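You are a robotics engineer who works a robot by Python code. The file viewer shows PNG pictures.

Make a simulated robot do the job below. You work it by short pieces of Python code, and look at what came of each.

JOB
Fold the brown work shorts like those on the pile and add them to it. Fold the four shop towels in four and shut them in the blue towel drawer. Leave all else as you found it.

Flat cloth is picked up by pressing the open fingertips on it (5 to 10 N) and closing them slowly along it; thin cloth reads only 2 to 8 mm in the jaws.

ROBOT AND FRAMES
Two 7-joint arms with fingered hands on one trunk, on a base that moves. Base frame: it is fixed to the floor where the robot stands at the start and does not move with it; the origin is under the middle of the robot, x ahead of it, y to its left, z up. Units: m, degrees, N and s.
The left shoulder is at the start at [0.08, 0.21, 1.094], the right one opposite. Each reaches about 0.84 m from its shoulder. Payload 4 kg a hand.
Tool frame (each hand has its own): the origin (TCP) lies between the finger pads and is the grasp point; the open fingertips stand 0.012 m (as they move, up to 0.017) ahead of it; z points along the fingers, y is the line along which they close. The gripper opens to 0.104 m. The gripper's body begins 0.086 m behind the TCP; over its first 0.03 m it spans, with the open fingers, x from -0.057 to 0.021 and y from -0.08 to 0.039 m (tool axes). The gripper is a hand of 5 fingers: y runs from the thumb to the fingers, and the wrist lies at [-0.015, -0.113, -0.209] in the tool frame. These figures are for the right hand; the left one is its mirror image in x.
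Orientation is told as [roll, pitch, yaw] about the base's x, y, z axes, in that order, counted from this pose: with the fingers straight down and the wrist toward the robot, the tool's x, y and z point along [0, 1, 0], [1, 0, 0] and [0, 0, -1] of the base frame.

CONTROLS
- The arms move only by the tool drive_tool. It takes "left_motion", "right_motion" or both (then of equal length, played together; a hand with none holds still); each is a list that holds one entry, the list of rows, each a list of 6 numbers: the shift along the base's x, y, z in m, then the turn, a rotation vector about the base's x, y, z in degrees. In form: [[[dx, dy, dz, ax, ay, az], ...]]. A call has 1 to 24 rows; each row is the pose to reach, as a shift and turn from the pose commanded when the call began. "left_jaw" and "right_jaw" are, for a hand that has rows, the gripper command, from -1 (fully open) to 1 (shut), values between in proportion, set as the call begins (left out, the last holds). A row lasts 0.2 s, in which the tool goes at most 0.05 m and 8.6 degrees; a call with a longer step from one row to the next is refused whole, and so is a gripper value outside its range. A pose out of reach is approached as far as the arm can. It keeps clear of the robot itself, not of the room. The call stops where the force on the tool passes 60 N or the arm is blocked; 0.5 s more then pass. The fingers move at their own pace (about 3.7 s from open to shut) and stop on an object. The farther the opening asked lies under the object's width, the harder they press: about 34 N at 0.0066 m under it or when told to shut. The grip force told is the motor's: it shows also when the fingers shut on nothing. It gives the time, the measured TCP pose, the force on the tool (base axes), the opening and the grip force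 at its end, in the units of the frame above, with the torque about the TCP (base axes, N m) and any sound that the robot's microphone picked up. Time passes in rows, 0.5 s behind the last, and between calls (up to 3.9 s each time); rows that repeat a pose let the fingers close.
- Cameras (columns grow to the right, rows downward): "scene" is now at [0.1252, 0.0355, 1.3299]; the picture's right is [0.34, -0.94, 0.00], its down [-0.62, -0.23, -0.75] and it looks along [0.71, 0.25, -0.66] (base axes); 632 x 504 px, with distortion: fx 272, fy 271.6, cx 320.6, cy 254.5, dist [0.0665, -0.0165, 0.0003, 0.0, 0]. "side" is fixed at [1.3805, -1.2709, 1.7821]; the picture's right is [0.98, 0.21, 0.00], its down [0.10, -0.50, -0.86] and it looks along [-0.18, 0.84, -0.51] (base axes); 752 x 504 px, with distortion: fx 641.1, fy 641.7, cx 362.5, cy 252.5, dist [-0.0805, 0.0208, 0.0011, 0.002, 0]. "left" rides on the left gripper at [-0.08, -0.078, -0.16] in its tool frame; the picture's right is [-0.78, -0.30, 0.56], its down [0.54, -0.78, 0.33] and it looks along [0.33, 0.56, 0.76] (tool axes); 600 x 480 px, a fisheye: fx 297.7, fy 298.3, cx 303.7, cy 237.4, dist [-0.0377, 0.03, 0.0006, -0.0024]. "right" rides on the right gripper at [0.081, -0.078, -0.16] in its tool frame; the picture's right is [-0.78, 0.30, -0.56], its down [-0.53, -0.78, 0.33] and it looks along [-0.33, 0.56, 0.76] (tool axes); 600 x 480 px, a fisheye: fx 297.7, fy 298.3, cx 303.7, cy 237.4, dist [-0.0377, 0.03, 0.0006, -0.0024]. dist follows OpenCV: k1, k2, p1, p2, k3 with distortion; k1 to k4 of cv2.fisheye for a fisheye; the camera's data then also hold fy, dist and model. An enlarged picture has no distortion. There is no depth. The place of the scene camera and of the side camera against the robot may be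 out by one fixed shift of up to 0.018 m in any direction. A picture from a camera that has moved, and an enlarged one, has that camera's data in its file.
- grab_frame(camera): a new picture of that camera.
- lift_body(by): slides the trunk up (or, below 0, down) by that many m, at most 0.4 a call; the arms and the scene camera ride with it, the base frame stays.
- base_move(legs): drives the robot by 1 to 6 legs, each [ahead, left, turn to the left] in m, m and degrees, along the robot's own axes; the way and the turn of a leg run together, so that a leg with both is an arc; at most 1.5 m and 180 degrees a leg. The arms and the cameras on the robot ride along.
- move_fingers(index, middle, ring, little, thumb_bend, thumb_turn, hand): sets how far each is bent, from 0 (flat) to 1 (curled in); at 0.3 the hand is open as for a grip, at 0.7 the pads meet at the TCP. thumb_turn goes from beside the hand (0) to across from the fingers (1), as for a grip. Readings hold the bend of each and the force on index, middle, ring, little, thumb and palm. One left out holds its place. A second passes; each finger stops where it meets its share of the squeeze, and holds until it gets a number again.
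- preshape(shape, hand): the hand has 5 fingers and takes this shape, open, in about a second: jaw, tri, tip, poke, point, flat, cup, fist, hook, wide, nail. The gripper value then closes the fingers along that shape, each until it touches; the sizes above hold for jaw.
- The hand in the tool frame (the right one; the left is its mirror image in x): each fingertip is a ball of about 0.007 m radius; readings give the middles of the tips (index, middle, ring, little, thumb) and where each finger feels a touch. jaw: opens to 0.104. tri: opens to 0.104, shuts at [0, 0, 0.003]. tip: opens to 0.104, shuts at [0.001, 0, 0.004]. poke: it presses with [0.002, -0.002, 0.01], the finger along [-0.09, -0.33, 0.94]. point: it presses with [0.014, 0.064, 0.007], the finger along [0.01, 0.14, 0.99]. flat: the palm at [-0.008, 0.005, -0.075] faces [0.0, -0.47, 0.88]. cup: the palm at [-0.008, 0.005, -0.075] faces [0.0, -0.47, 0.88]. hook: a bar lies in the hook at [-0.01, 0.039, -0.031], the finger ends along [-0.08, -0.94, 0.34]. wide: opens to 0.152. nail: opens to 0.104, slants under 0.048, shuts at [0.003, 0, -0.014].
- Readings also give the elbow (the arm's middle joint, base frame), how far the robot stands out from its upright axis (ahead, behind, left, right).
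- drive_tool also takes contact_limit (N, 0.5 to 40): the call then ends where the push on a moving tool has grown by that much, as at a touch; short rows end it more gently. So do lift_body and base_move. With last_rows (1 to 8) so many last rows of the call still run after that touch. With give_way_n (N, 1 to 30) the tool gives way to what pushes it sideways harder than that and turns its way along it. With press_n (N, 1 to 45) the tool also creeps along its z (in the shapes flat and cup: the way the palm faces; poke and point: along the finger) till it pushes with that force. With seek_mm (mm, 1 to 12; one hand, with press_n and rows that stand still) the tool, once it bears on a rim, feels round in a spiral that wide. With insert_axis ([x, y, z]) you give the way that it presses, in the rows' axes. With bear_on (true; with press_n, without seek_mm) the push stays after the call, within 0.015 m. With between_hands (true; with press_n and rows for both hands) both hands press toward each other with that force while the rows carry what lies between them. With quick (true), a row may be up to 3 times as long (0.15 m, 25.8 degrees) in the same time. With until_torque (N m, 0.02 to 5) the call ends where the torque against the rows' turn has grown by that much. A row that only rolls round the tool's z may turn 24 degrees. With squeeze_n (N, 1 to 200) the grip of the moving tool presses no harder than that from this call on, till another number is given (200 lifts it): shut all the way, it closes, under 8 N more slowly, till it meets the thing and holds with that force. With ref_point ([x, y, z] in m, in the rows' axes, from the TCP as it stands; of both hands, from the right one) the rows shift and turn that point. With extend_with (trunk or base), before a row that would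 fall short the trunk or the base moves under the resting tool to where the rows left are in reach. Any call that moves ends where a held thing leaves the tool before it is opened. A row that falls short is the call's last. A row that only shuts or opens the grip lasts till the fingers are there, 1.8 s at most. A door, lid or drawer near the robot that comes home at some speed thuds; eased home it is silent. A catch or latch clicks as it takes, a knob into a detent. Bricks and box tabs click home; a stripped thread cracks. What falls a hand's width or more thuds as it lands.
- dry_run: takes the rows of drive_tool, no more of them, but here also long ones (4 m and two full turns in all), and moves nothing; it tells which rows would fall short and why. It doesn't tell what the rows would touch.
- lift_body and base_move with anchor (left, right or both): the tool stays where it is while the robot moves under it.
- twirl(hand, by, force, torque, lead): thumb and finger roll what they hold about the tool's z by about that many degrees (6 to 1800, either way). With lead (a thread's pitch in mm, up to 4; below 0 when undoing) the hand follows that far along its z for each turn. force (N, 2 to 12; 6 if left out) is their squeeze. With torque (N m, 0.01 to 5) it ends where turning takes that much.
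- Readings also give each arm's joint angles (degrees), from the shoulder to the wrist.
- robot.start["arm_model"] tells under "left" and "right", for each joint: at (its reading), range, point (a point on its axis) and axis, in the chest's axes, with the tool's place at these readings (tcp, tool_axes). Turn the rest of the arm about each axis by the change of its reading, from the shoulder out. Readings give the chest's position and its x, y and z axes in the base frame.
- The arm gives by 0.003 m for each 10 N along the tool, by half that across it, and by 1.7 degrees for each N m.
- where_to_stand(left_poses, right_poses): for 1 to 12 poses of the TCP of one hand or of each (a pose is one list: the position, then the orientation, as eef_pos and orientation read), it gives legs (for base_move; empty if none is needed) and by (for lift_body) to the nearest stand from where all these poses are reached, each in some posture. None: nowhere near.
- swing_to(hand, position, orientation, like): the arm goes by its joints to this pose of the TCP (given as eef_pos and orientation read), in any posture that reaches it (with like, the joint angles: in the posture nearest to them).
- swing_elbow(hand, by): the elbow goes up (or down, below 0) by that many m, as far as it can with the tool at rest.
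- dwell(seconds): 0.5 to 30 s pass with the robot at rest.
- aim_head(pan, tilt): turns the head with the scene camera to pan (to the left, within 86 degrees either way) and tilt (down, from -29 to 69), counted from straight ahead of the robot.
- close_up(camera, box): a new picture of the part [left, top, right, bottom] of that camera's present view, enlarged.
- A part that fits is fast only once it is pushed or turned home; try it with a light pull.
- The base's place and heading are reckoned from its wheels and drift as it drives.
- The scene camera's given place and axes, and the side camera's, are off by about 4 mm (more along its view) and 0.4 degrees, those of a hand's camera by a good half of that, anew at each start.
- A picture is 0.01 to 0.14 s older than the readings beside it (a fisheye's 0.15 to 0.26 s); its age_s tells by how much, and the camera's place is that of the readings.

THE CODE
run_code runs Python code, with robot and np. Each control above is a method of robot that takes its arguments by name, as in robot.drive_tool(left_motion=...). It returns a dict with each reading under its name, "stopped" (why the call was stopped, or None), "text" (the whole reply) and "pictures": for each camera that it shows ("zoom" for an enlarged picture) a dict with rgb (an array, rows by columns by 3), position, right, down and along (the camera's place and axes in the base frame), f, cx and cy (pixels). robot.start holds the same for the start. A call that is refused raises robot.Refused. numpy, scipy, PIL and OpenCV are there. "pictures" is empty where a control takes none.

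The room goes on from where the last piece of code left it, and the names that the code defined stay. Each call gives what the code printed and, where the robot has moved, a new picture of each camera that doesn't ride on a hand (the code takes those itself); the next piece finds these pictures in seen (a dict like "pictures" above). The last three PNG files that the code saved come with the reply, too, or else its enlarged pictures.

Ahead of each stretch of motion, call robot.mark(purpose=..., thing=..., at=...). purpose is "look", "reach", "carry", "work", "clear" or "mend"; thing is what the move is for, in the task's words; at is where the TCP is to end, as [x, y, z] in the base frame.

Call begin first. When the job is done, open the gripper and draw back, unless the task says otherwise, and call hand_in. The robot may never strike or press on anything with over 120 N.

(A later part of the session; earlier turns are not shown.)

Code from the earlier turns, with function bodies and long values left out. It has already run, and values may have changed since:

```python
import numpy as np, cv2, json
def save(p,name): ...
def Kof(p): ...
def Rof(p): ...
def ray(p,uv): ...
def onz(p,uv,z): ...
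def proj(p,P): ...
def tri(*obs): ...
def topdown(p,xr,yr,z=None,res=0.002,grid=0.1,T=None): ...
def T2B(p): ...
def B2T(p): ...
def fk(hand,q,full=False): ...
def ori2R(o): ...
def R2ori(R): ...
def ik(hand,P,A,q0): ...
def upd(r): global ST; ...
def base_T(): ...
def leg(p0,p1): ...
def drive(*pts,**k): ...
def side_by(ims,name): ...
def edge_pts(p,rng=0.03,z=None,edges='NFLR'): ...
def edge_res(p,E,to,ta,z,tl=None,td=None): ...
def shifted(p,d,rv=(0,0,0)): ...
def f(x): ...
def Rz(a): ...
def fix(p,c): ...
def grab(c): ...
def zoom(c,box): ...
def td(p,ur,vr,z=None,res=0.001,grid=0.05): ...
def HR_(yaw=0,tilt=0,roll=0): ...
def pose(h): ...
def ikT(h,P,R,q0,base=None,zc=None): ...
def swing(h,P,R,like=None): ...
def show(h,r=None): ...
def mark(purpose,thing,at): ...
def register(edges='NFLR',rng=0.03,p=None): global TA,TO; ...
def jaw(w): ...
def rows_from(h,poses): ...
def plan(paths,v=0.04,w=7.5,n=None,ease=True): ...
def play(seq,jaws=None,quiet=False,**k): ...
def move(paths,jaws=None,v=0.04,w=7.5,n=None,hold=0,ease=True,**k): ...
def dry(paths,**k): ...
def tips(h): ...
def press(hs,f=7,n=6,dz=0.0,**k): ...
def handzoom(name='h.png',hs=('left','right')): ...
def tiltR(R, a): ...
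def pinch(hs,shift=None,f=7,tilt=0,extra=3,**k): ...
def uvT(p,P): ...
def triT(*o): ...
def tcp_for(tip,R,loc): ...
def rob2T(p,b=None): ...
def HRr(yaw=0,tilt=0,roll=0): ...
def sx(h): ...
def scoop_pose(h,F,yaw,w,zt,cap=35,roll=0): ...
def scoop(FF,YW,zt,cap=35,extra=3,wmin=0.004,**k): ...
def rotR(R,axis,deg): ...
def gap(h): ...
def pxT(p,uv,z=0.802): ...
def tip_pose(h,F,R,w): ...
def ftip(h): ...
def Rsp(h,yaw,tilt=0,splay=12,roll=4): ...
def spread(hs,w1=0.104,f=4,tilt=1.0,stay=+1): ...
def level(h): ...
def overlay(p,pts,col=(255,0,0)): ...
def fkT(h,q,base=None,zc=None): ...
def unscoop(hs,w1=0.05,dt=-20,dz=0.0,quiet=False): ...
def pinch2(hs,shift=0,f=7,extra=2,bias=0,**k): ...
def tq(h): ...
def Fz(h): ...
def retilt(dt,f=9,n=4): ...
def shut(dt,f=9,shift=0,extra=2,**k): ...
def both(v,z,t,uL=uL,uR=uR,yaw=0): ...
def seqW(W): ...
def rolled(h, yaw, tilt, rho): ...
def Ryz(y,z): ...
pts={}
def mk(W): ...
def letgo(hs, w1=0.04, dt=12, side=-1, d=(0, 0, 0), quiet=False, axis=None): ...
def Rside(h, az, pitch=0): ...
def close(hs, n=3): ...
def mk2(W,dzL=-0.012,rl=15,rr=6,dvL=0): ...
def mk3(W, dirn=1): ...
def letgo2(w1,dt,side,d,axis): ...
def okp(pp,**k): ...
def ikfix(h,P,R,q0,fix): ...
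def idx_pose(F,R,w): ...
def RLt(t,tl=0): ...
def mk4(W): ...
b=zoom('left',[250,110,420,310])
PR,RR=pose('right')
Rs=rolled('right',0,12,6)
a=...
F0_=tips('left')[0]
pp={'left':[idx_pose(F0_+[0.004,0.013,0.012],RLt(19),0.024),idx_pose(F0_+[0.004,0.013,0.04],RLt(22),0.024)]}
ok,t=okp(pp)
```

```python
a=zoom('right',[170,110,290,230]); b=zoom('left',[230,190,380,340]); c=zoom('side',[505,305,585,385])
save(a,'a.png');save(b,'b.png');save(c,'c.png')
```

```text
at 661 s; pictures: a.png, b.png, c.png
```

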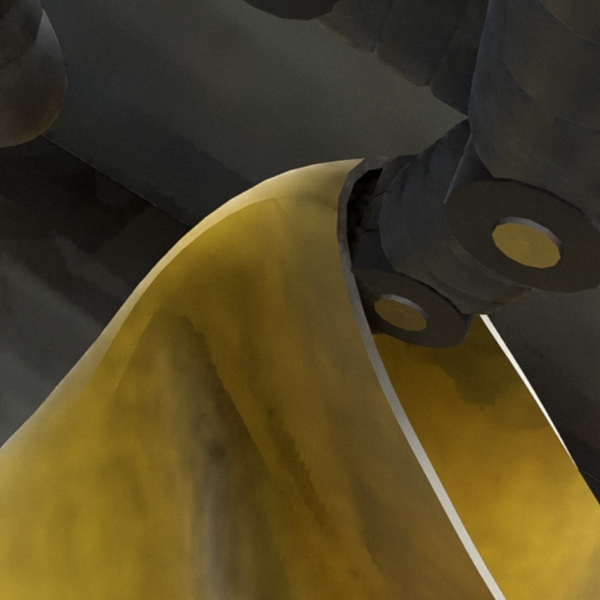

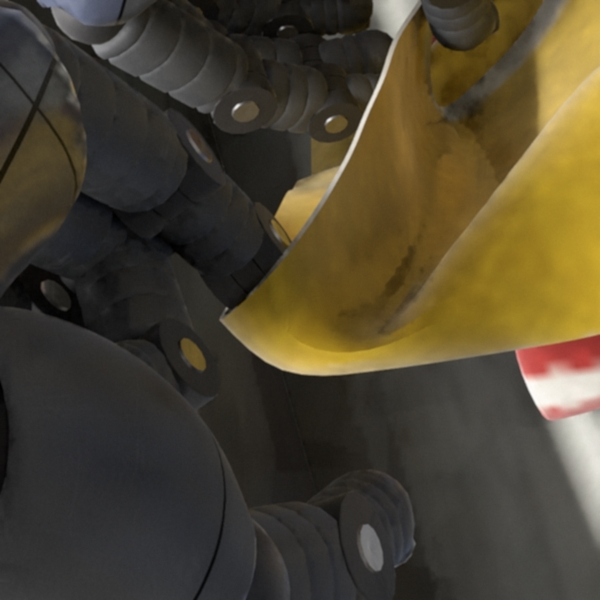

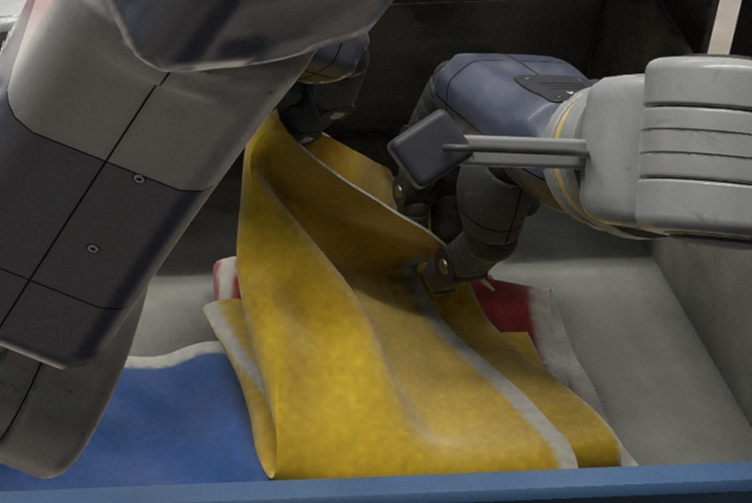

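```python
pp={'left':[idx_pose((1.014,-0.070,0.716),RLt(14),0.024),idx_pose((1.011,-0.080,0.695),RLt(10),0.024),idx_pose((1.011,-0.074,0.678),RLt(10),0.024)]}
ok,t=okp(pp);print(t)
if ok:
    mark('mend','yellow shop towel',(1.0,-0.075,0.68))
    move(pp,v=0.012)
side_by([grab('left'),grab('right')],'b.png'); d=zoom('scene',[270,270,420,400]); save(d,'d.png');save(zoom('side',[505,305,605,395]),'c.png')
```

```text
every row is in reach
left t 662.6 P [ 0.9912 -0.0751  0.6807] F [0.2 0.3 0.2] w 0.0255 gf 0.2 ff [0.0, 0.1, 0.1, 0.1, 0.0, 0.0] q [11, 30, -35, 50, 56, -60, -91] stop None
at 663 s; pictures: scene, side, b.png, d.png, c.png
```

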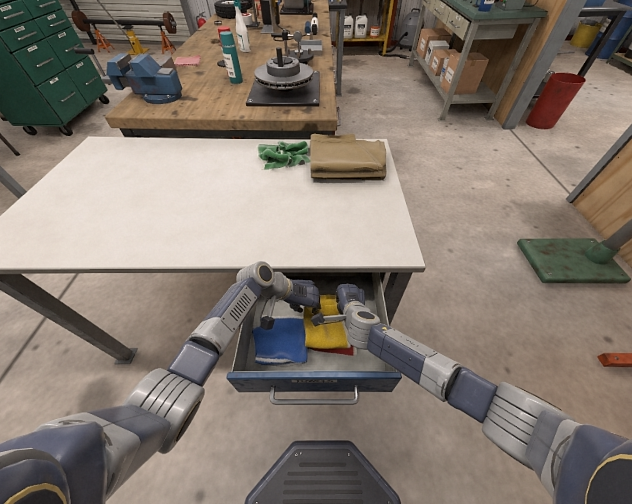

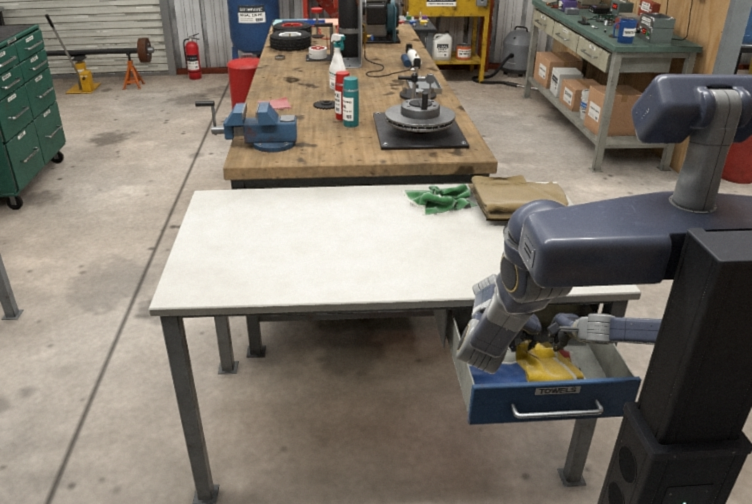

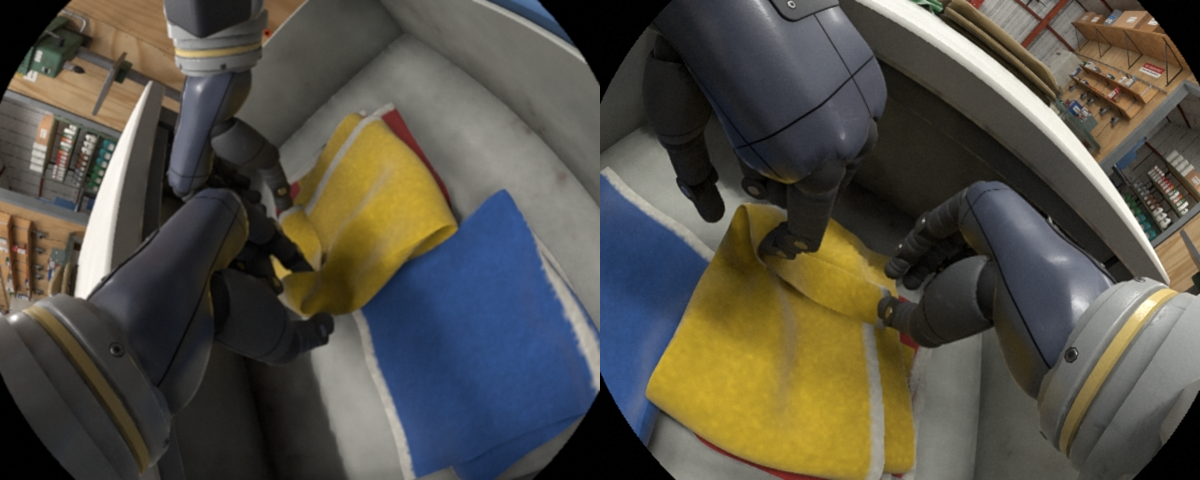

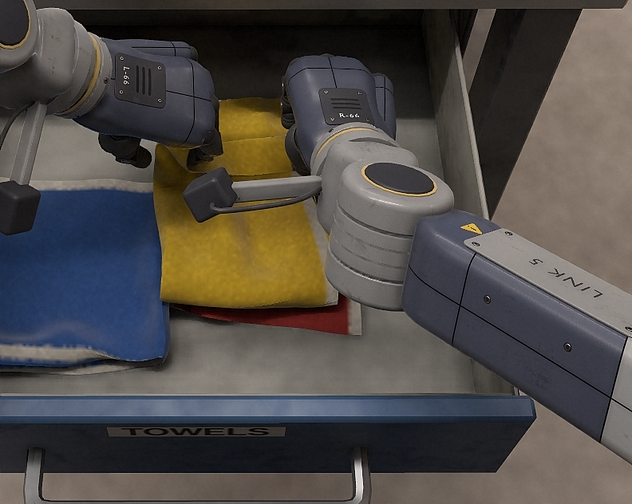

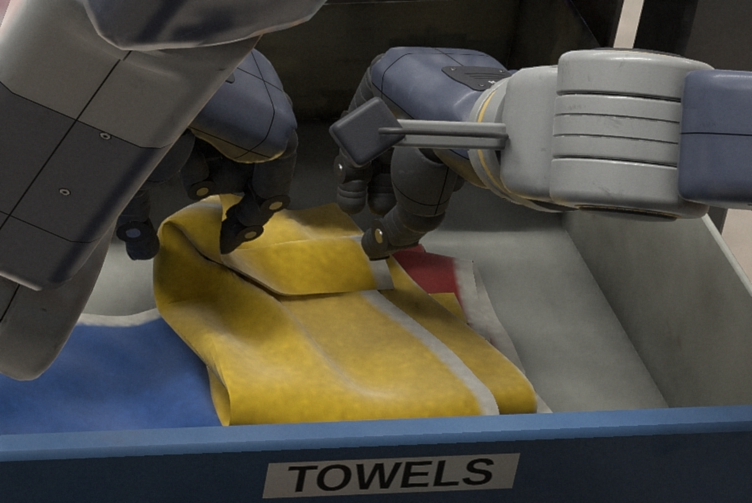

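```python
PR,RR=pose('right')
pp={'left':[idx_pose((1.024,-0.075,0.694),RLt(10,8),0.024),idx_pose((1.026,-0.08,0.725),RLt(10,10),0.024)],'right':[(PR+[0.006,0.0,0.018],RR),(PR+[0.014,-0.015,0.05],RR)]}
ok,t=okp(pp);print(t)
if ok:
    mark('clear','yellow shop towel',(1.05,-0.08,0.73))
    move(pp,v=0.015)
side_by([grab('left'),grab('right')],'b.png'); save(zoom('side',[505,305,605,395]),'c.png')
```

```text
every row is in reach
left t 664.0 P [ 1.0055 -0.0802  0.7246] F [-0.6  0.8 -1.1] w 0.0255 gf 0.0 ff [0.0, 0.1, 0.1, 0.0, 0.1, 0.0] q [15, 29, -34, 56, 64, -65, -94] stop None
right t 664.0 P [ 1.1077 -0.0672  0.7184] F [0.5 0.  0.3] w 0.0122 gf 0.0 ff [0.1, 0.0, 0.0, 0.0, 0.0, 0.1] q [44, 28, -97, 77, -19, -43, 74] stop None
at 664 s; pictures: scene, side, b.png, c.png
```

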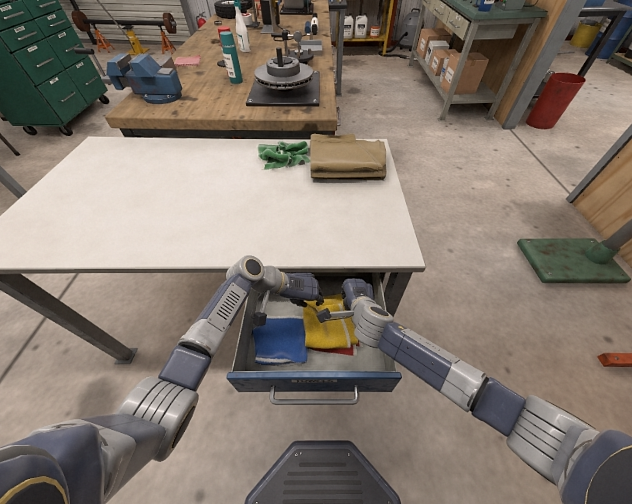

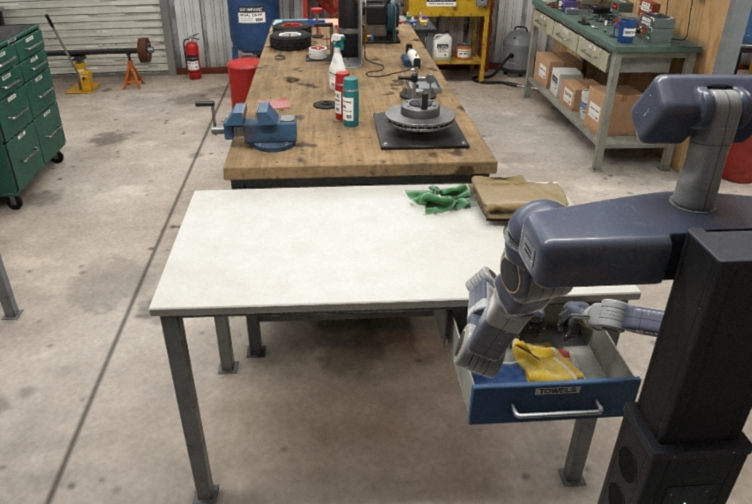

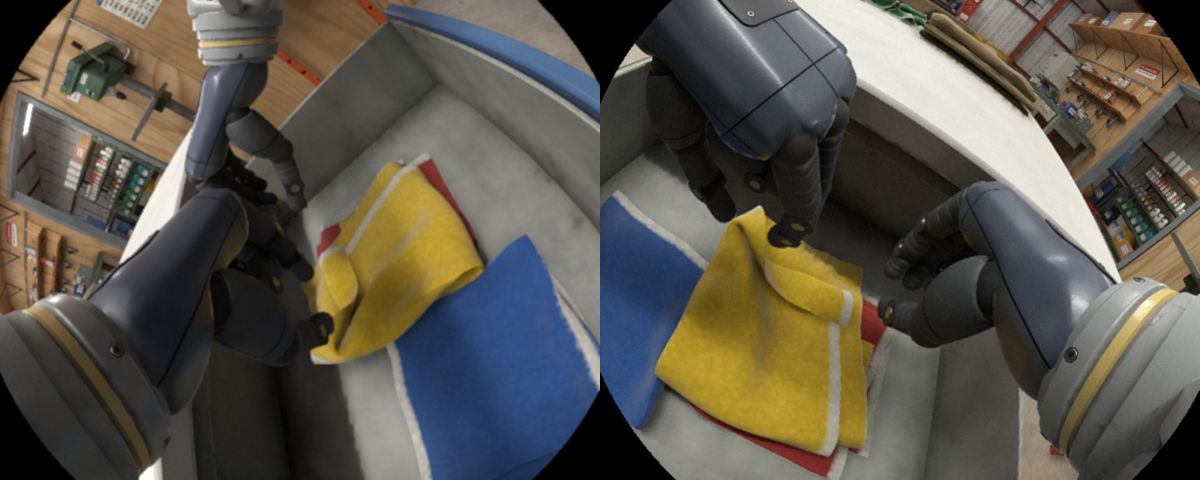

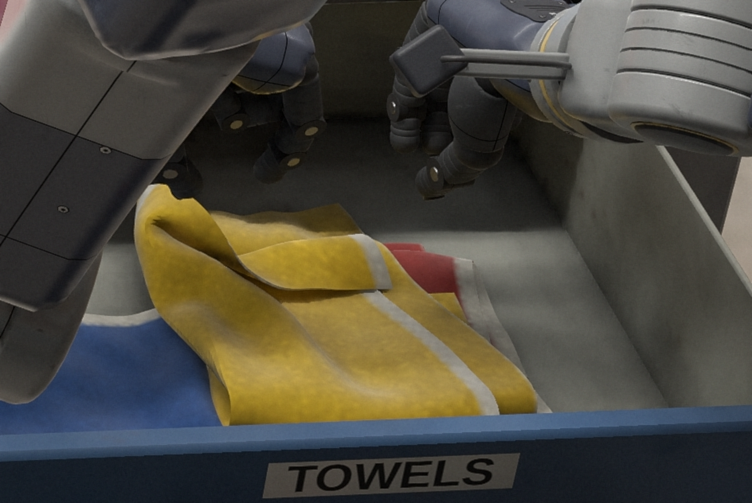

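```python
a=zoom('right',[100,180,290,370]); b=zoom('left',[270,230,420,380]); c=zoom('side',[505,325,565,375])
save(a,'a.png');save(b,'b.png');save(c,'c.png')
```

```text
at 664 s; pictures: a.png, b.png, c.png
```

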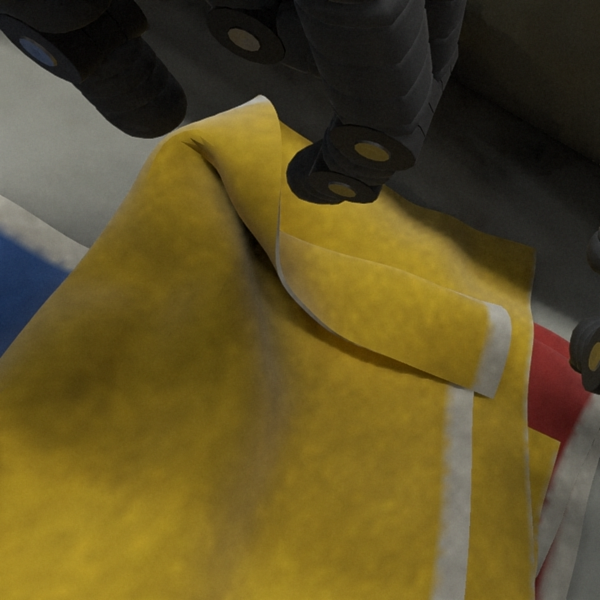

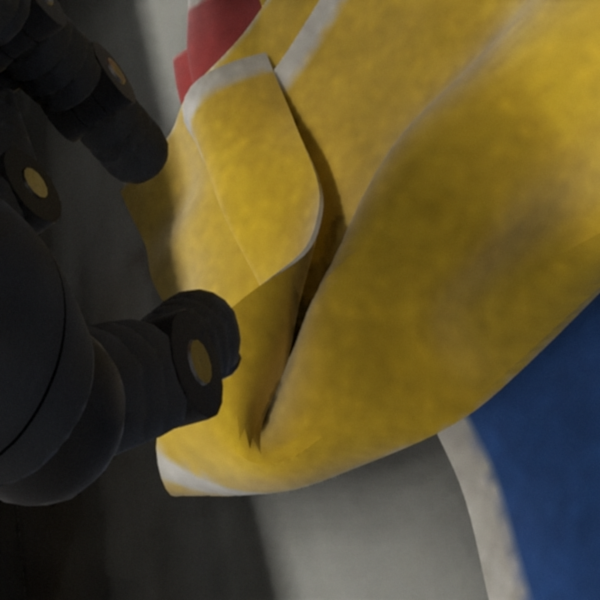

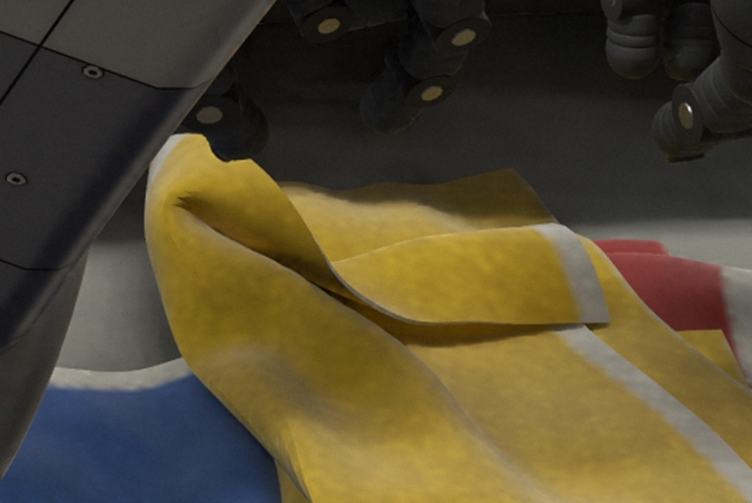

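```python
for nm,o in dict(stripeTop=[(a,(262,97)),(b,(160,465)),(c,(180,135))],kink=[(a,(188,141)),(b,(255,445)),(c,(178,200))],hemTip=[(a,(494,397)),(b,(269,54)),(c,(609,321))],hemFold=[(a,(505,306)),(b,(187,105)),(c,(557,223))],
   Ptip=[(a,(535,247)),(c,(512,169))],flapL=[(a,(279,235)),(b,(260,283)),(c,(333,262))],lowP=[(a,(560,441)),(c,(722,330))]).items():
    x,e=triT(*o);pts[nm]=x;print(nm,np.round(x,4),e)
td(grab('right'),(0.90,1.22),(-0.24,0.05),z=0.652,res=0.0006).save('td.png')
```

```text
stripeTop [ 0.9896 -0.0221  0.6725] [0.001  0.0022 0.0023]
kink [ 0.9828 -0.0494  0.6716] [0.0011 0.0016 0.0018]
hemTip [ 1.1059 -0.0604  0.6316] [0.0003 0.0024 0.0022]
hemFold [ 1.0952 -0.0364  0.6481] [0.0015 0.0024 0.0025]
Ptip [1.1014 0.0098 0.6321] [0.0002 0.0002]
flapL [ 1.0205 -0.0592  0.6615] [0.0027 0.003  0.0052]
lowP [ 1.1352 -0.0666  0.6345] [0.001 0.001]
at 664 s; pictures: td.png
```

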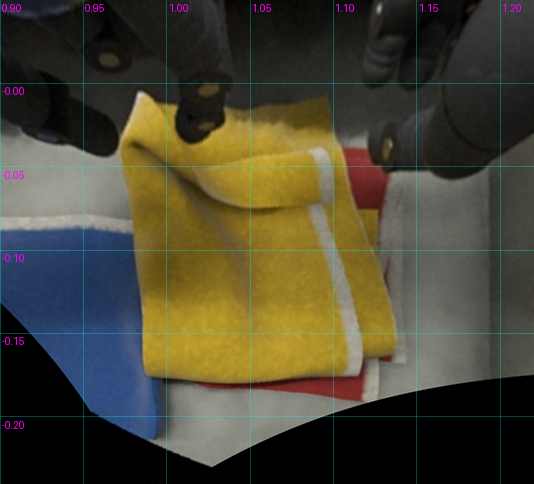

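```python
names=[n for n,v in globals().items() if callable(v) and getattr(v,'__module__',None) in (None,'__main__',globals().get('__name__'))]
print(names)
p=grab('scene'); save(p,'a.png'); q=grab('side'); save(q,'b.png')
```

```text
['save', 'Kof', 'Rof', 'ray', 'onz', 'proj', 'tri', 'topdown', 'T2B', 'B2T', 'fk', 'ori2R', 'R2ori', 'ik', 'upd', 'base_T', 'leg', 'drive', 'grab', 'zoom', 'side_by', 'edge_pts', 'edge_res', 'shifted', 'f', 'Rz', 'fix', 'td', 'HR_', 'pose', 'ikT', 'swing', 'show', 'mark', 'register', 'jaw', 'rows_from', 'plan', 'play', 'move', 'dry', 'tips', 'press', 'handzoom', 'tiltR', 'pinch', 'uvT', 'triT', 'tcp_for', 'rob2T', 'HRr', 'sx', 'scoop_pose', 'scoop', 'rotR', 'gap', 'pxT', 'tip_pose', 'ftip', 'Rsp', 'spread', 'level', 'overlay', 'fkT', 'unscoop', 'pinch2', 'tq', 'Fz', 'retilt', 'shut', 'both', 'seqW', 'fn', 'rolled', 'Ryz', 'mk', 'letgo', 'Rside', 'close', 'mk2', 'mk3', 'letgo2', 'okp', 'ikfix', 'idx_pose', 'RLt', 'mk4']
at 664 s; pictures: a.png, b.png
```

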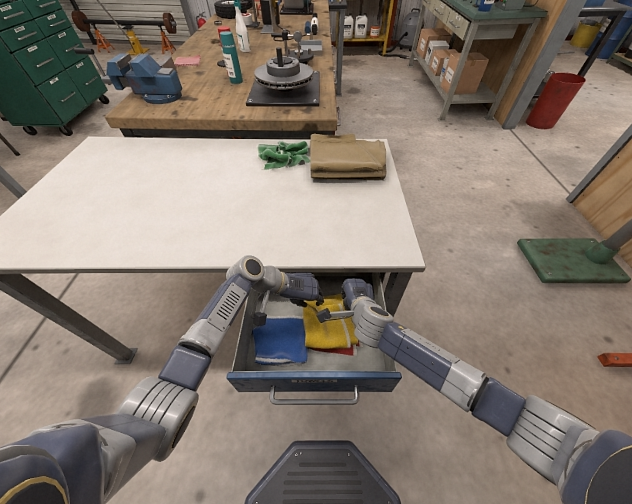

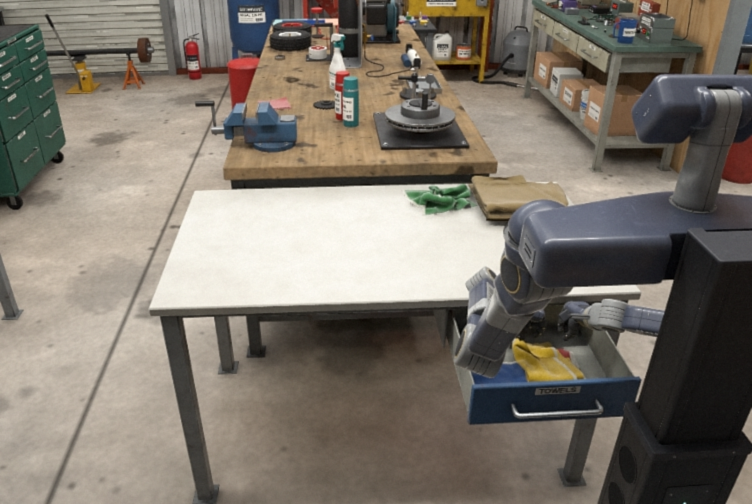

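```python
z1=zoom('scene',[270,270,400,380]); save(z1,'a.png')
pl=grab('left'); pr=grab('right'); side_by([pl,pr],'b.png')
z2=zoom('side',[470,310,620,410]); save(z2,'c.png')
show('left'); show('right')
```

```text
left t 664.0 P [ 1.0055 -0.0802  0.7246] F [-0.6  0.8 -1.1] w 0.0255 gf 0.0 ff [0.0, 0.1, 0.1, 0.0, 0.1, 0.0] q [15, 29, -34, 56, 64, -65, -94] stop None
right t 664.0 P [ 1.1077 -0.0672  0.7184] F [0.5 0.  0.3] w 0.0122 gf 0.0 ff [0.1, 0.0, 0.0, 0.0, 0.0, 0.1] q [44, 28, -97, 77, -19, -43, 74] stop None
at 664 s; pictures: a.png, b.png, c.png
```

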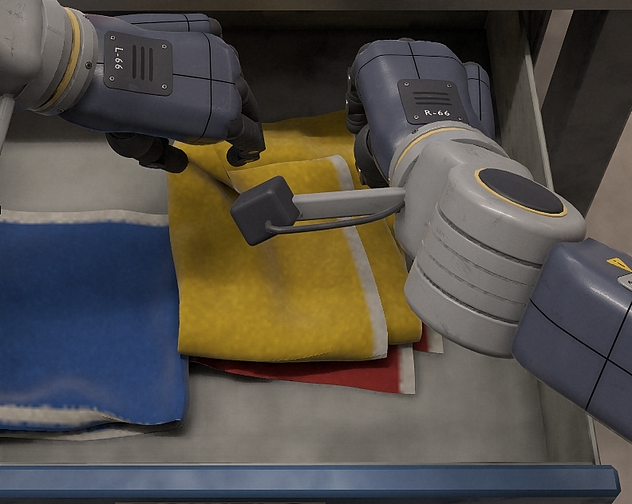

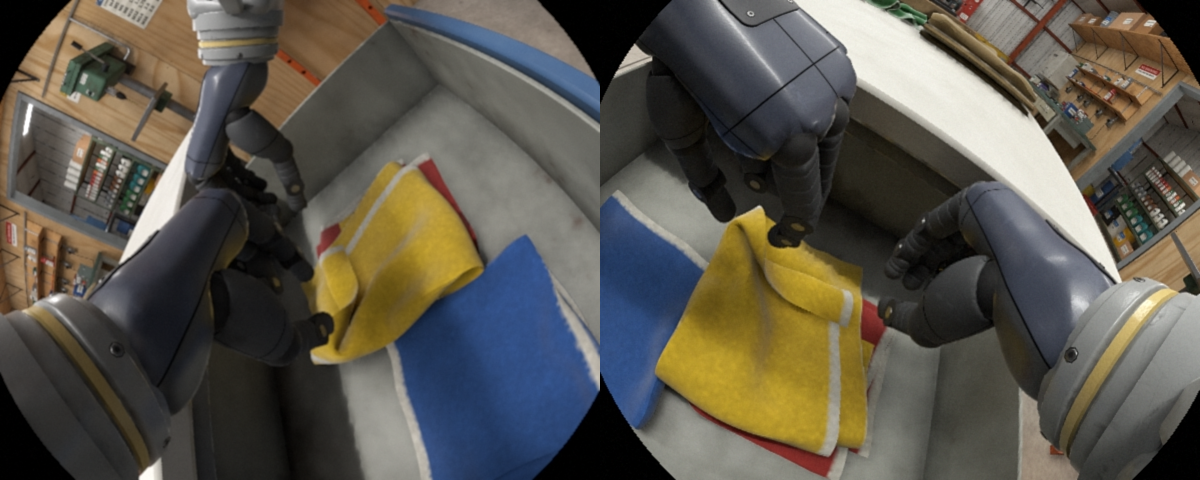

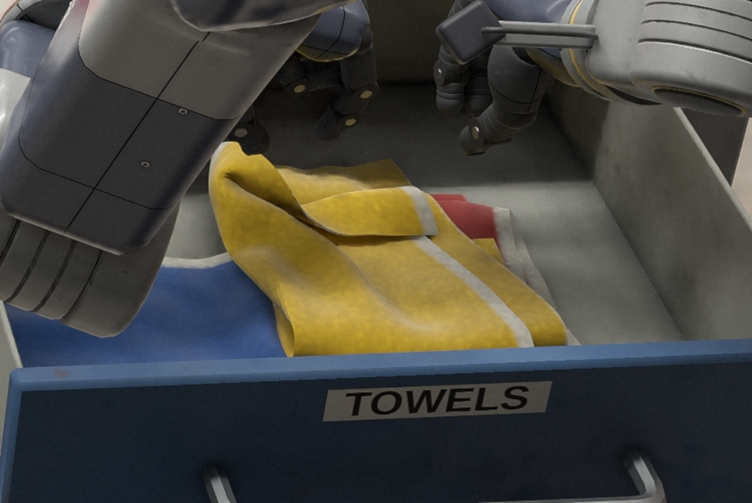

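```python
C=np.array([1.01,-0.035,0.66])
def zat(c,P,half):
    p=grab(c);uv=uvT(p,P);h,w=p['rgb'].shape[:2]
    hx=half;hy=half*h/w
    x=np.clip(uv[0],hx,w-hx);y=np.clip(uv[1],hy,h-hy)
    return zoom(c,[x-hx,y-hy,x+hx,y+hy])
zl=zat('left',C,90);zr=zat('right',C,90);zs=zat('scene',C,45);zd=zat('side',C,55)
side_by([zl,zr],'a.png');side_by([zs,zd],'b.png')
for z in (zl,zr,zs,zd): print(B2T(np.array(z['position'])),np.round(uvT(z,(0.990,-0.022,0.6725))),np.round(uvT(z,(0.983,-0.049,0.672))))
print(tips('left'))
```

```text
[ 0.9043 -0.1887  0.8518] [241. 345.] [316. 332.]
[ 1.0435 -0.1835  0.8611] [328. 219.] [251. 262.]
[ 1.0368 -0.4756  1.4304] [273. 219.] [255. 272.]
[ 0.4829 -1.3994  1.7821] [328. 210.] [328. 253.]
[[ 1.0252 -0.0793  0.7243]
 [ 0.9937 -0.0804  0.7705]
 [ 0.9883 -0.0651  0.7806]
 [ 0.9848 -0.0563  0.7893]
 [ 0.9862 -0.08    0.7184]]
at 664 s; pictures: a.png, b.png
```

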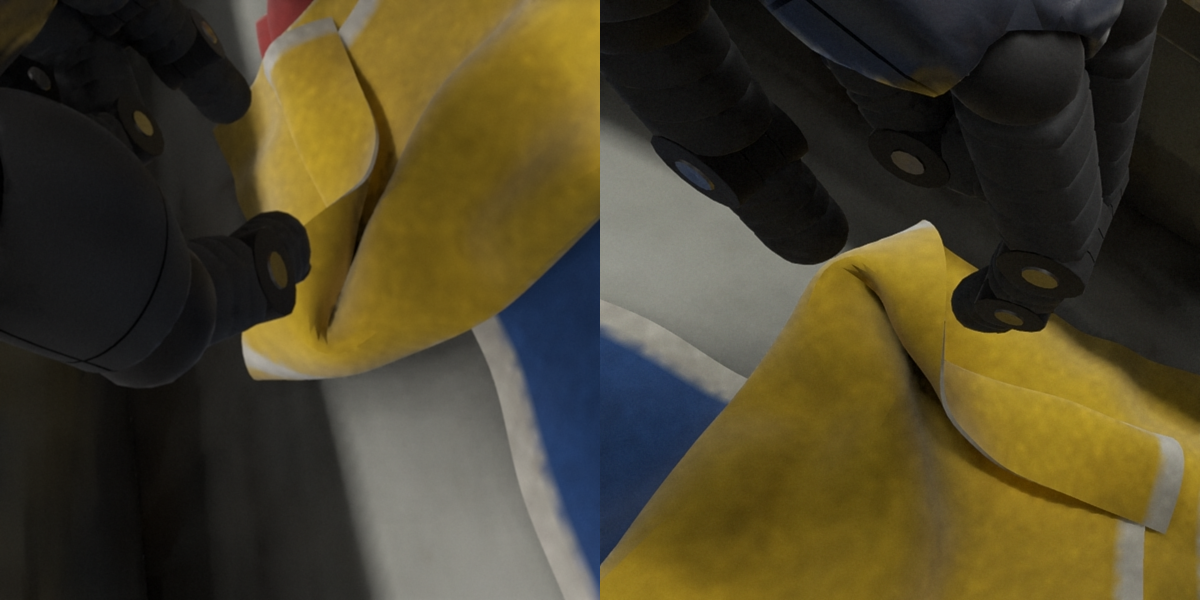

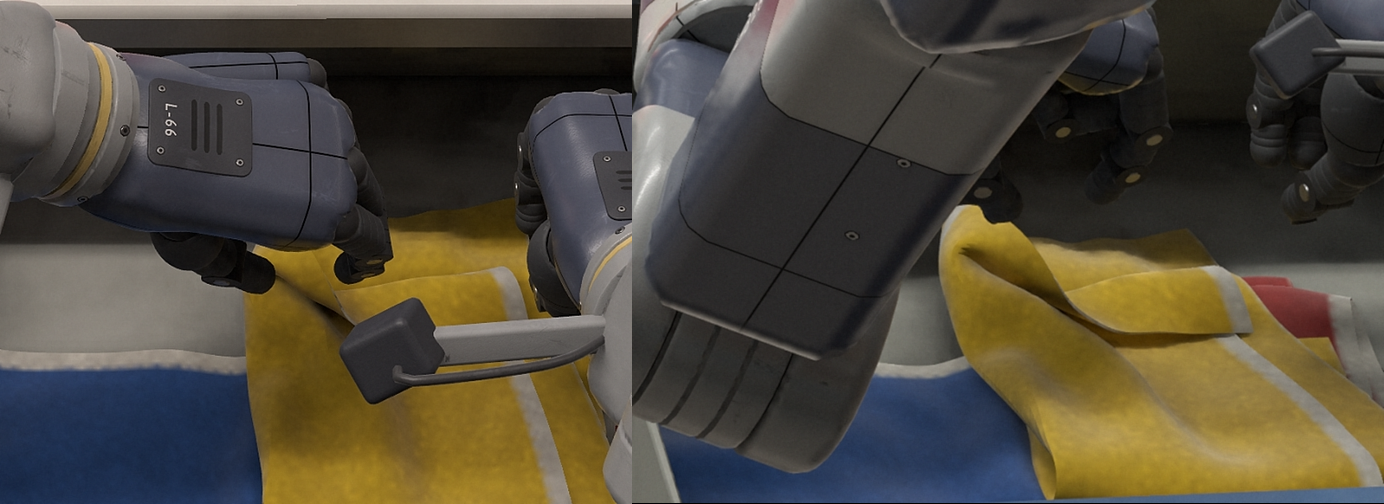

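```python
Rl=RLt(28,15);G=np.array([0.988,-0.0365,0.6635])
pre=G-Rl[:,2]*0.045
pp={'left':[(pre,Rl),(G,Rl)],'right':[((1.15,-0.11,0.79),rolled('right',0,10,18)),((1.19,-0.16,0.86),rolled('right',0,8,35))]}
print(okp(pp,v=0.025))
# clearance of the left hand's box to the table edge
for x,z in [(0.058,-0.06),(0.058,-0.09),(0.058,-0.129),(0.05,-0.16)]:
    for y in (-0.04,0.05): print(np.round(G+Rl@[x,y,z],3),end=' ')
print()
print(G+Rl@[0,0.03,0.004],G+Rl@[0,-0.03,0.004])
```

```text
(True, 'every row is in reach')
[ 0.932 -0.009  0.732] [ 1.019 -0.018  0.754] [ 0.924 -0.023  0.757] [ 1.011 -0.031  0.779] [ 0.914 -0.041  0.79 ] [ 1.001 -0.049  0.812] [ 0.906 -0.063  0.813] [ 0.993 -0.071  0.835] 
[ 1.018  -0.0374  0.6674] [ 0.9601 -0.0319  0.6528]
at 664 s; pictures: scene, side
```

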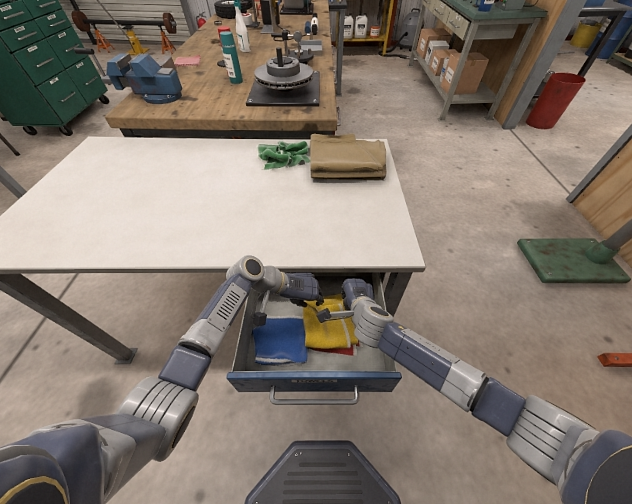

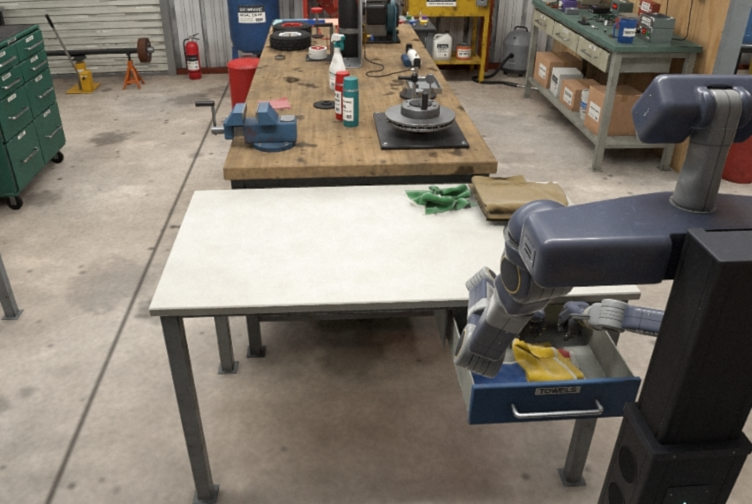

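```python
mark('mend','yellow shop towel',G)
r=move(pp,{'left':0.045,'right':0.06},v=0.03)
zs=zat('scene',G,45);zl=zat('left',G,80);zr=zat('right',G,70);zd=zat('side',G,50)
side_by([zl,zr],'a.png');side_by([zs,zd],'b.png');print(tips('left'))
```

```text
left t 666.2 P [ 0.989  -0.0364  0.6638] F [-1.4  1.2 -0.1] w 0.0439 gf 0.1 ff [0.0, 0.1, 0.0, 0.1, 0.1, 0.0] q [10, 31, -26, 32, 84, -54, -137] stop None
right t 666.2 P [ 1.1913 -0.1599  0.8609] F [-2.5 -0.7 -0.8] w 0.059 gf 0.0 ff [0.1, 0.0, 0.0, 0.0, 0.0, 0.1] q [83, 65, -124, 110, 32, -16, 68] stop None
[[ 1.0175 -0.0375  0.6678]
 [ 0.9731 -0.05    0.7064]
 [ 0.9671 -0.0382  0.7202]
 [ 0.9631 -0.0323  0.7309]
 [ 0.9613 -0.0318  0.6538]]
at 666 s; pictures: scene, side, a.png, b.png
```

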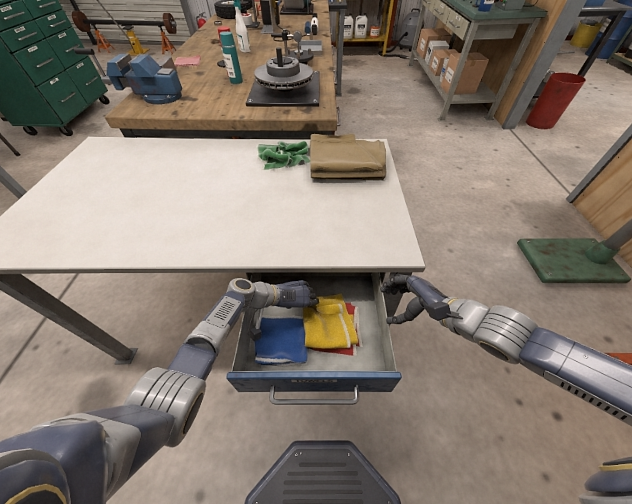

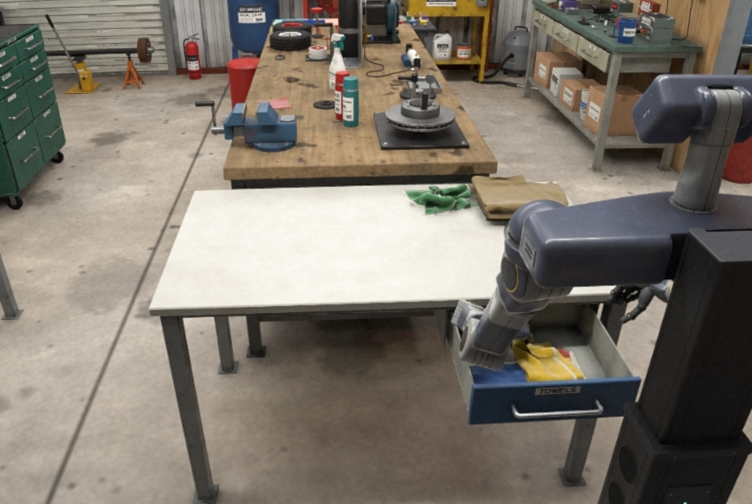

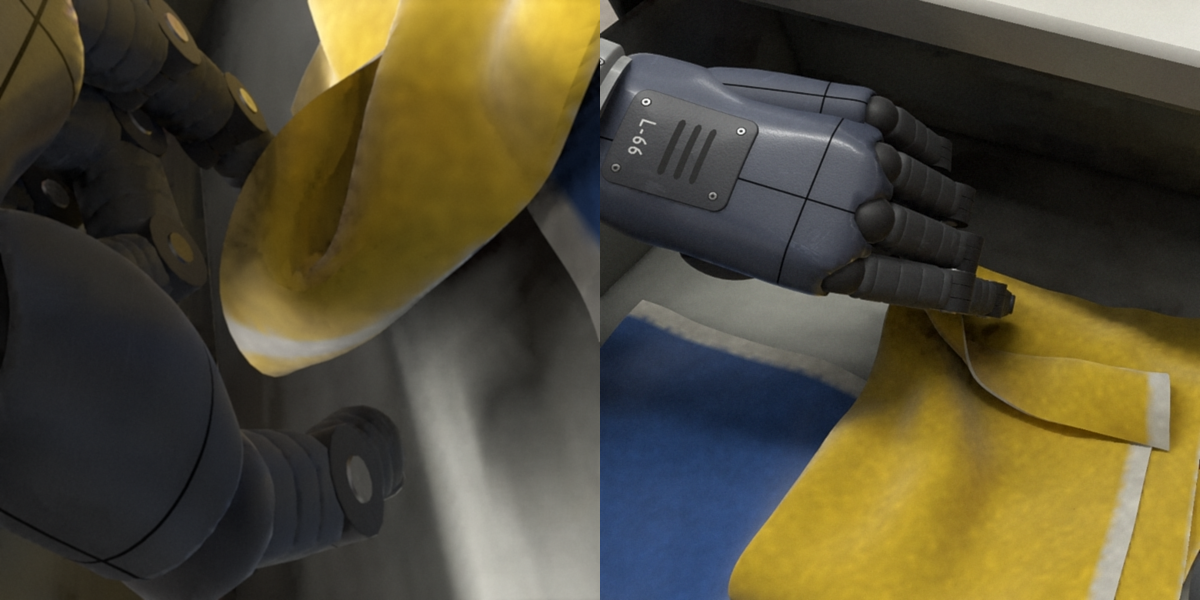

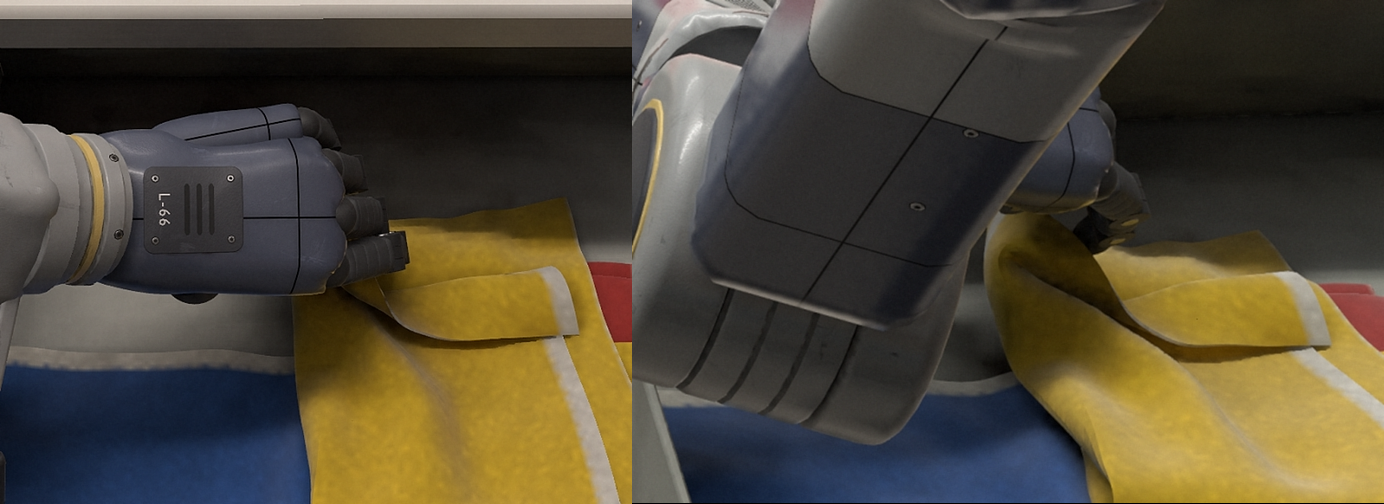

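```python
def dens(pts,n=200):
    pts=np.array(pts,float);s=np.r_[0,np.cumsum(np.linalg.norm(np.diff(pts,axis=0),axis=1))]
    t=np.linspace(0,s[-1],n);return np.c_[np.interp(t,s,pts[:,0]),np.interp(t,s,pts[:,1])]
def curve3(pa,ca,pb,cb):
    B=dens(cb)
    for a in ca:
        res=[triT((pa,a),(pb,b)) for b in B];e=[np.max(np.abs(x[1])) for x in res];i=int(np.argmin(e))
        print(a,np.round(B[i]),np.round(res[i][0],4),e[i])
eL=[(272,376),(235,340),(220,280),(228,210),(258,150),(300,110),(380,55),(400,0)]
eR=[(363,315),(365,335),(367,360),(375,385),(400,405)]
curve3(zr,eR,zl,eL)
eD=[(1060-632,215),(1078-632,238),(1100-632,270),(1122-632,303),(1140-632,328),(1165-632,343)]
curve3(zr,eR,zd,eD)
eS=[(378,275),(383,297),(392,318),(410,333),(440,341)]
curve3(zs,eS,zl,eL)
```

```text
(363, 315) [271. 138.] [ 1.0107 -0.0511  0.6725] 0.0001
(365, 335) [303. 108.] [ 1.0143 -0.0573  0.6679] 0.0
(367, 360) [347.  77.] [ 1.0178 -0.0643  0.6612] 0.0
(375, 385) [385.  42.] [ 1.0238 -0.0707  0.6548] 0.0001
(400, 405) [400.   0.] [ 1.0359 -0.0734  0.65  ] 0.0002
(363, 315) [457. 254.] [ 1.0121 -0.0525  0.6747] 0.0
(365, 335) [470. 274.] [ 1.0158 -0.0588  0.6705] 0.0
(367, 360) [486. 298.] [ 1.0202 -0.0666  0.6655] 0.0
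(375, 385) [504. 322.] [ 1.0258 -0.0727  0.6586] 0.0
(400, 405) [529. 340.] [ 1.036  -0.0736  0.6502] 0.0001
(378, 275) [281. 128.] [ 1.0161 -0.0492  0.6689] 0.0
(383, 297) [319.  97.] [ 1.0183 -0.0575  0.664 ] 0.0
(392, 318) [361.  68.] [ 1.0223 -0.0642  0.6571] 0.0001
(410, 333) [389.  31.] [ 1.0304 -0.0689  0.6516] 0.0
(440, 341) [400.   0.] [ 1.0437 -0.069   0.6454] 0.0006
at 666 s; pictures: none, as the robot has not moved
```

```python
P,R=pose('left');G2=P+[-0.003,0,0.003]
mark('mend','yellow shop towel',G2)
r=play({'left':[(P+(G2-P)*min(1,(i+1)/2),R) for i in range(9)]},{'left':0});print(gap('left'))
zs=zat('scene',G,45);zl=zat('left',G,80);zr=zat('right',G,70);zd=zat('side',G,50)
side_by([zl,zr],'a.png');side_by([zs,zd],'b.png');print(tips('left'))
```

```text
left t 668.5 P [ 0.9857 -0.0366  0.6663] F [-0.8 -0.8 -1.1] w 0.0 gf 11.8 ff [0.1, 0.0, 0.1, 0.1, 0.0, 0.0] q [11, 31, -26, 34, 84, -54, -136] stop None
(0.0134, 0.0042)
[[ 0.992  -0.0362  0.6639]
 [ 0.9698 -0.0501  0.7089]
 [ 0.9638 -0.0384  0.7227]
 [ 0.9597 -0.0324  0.7334]
 [ 0.9794 -0.0326  0.6606]]
at 671 s; pictures: scene, side, a.png, b.png
```

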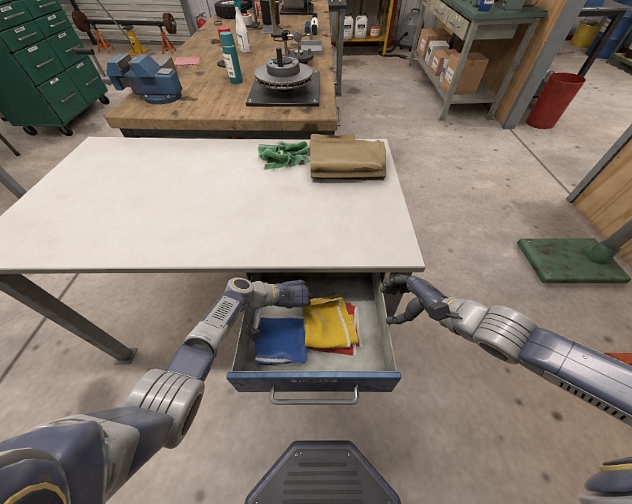

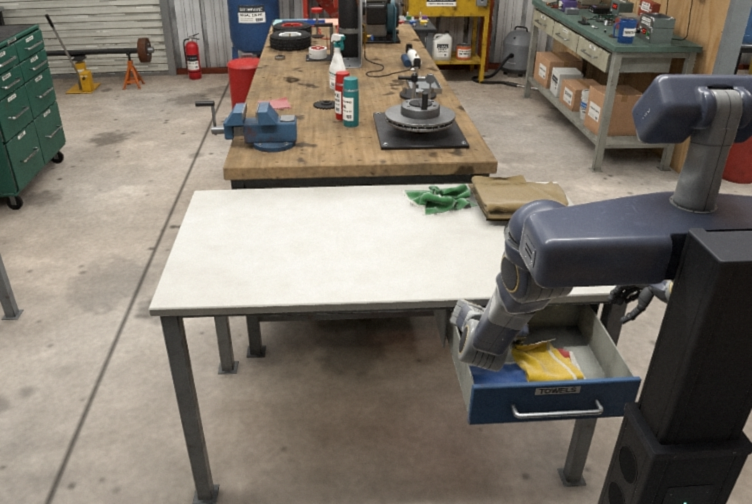

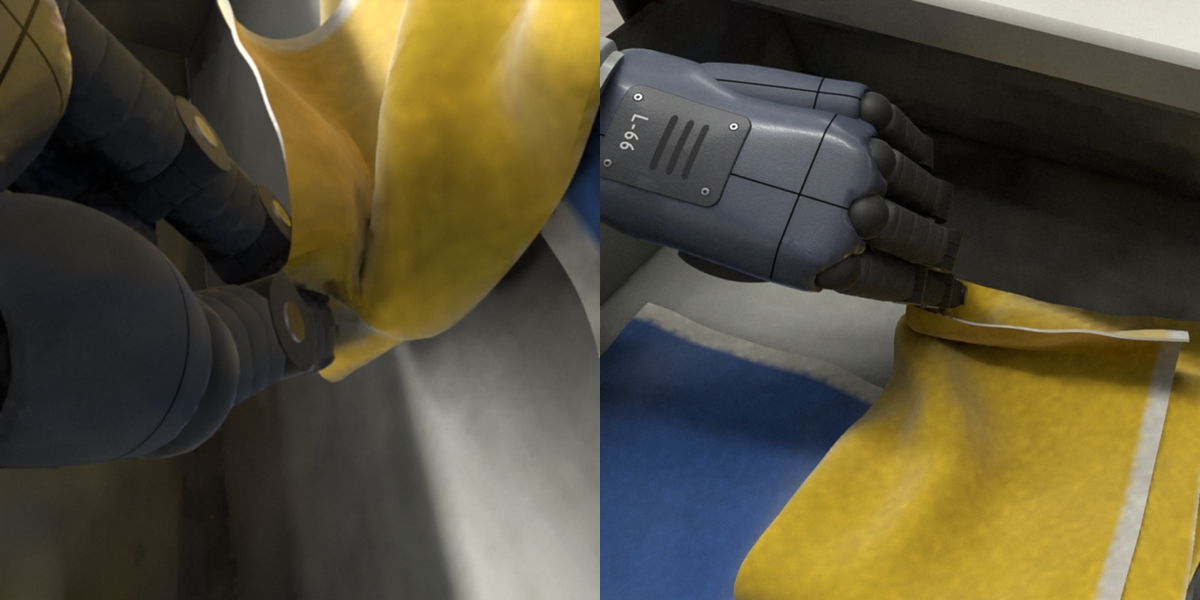

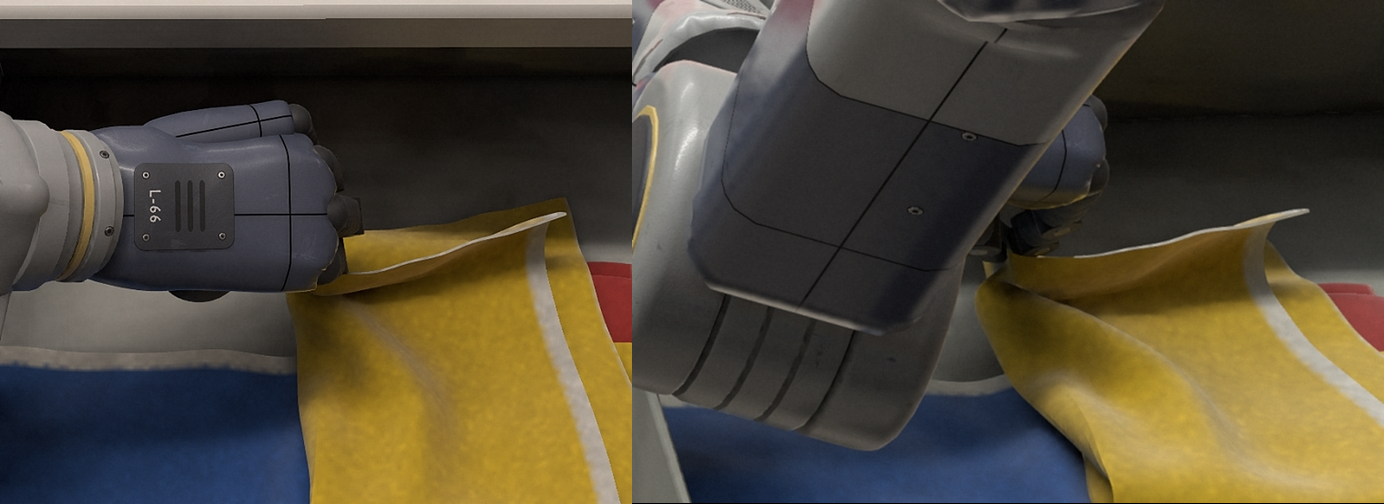

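```python
pp={'left':[((0.990,-0.052,0.715),RLt(28,15)),((0.995,-0.095,0.775),RLt(30,12)),((1.0,-0.145,0.805),RLt(32,10))]}
print(okp(pp,v=0.025))
mark('mend','yellow shop towel',pp['left'][-1][0])
r=move(pp,v=0.025)
C=np.array([1.05,-0.14,0.74])
zs=zat('scene',C,65);zl=grab('left');zr=zat('right',C,170);zd=zat('side',C,75)
side_by([zl,zr],'a.png');side_by([zs,zd],'b.png')
```

```text
(True, 'every row is in reach')
left t 672.9 P [ 0.9999 -0.1452  0.8052] F [-0.6  1.2  0.5] w 0.0 gf 34.0 ff [0.0, 0.0, 0.0, 0.0, 0.0, 0.0] q [25, 2, -31, 96, 49, -68, -104] stop None
at 676 s; pictures: scene, side, a.png, b.png
```

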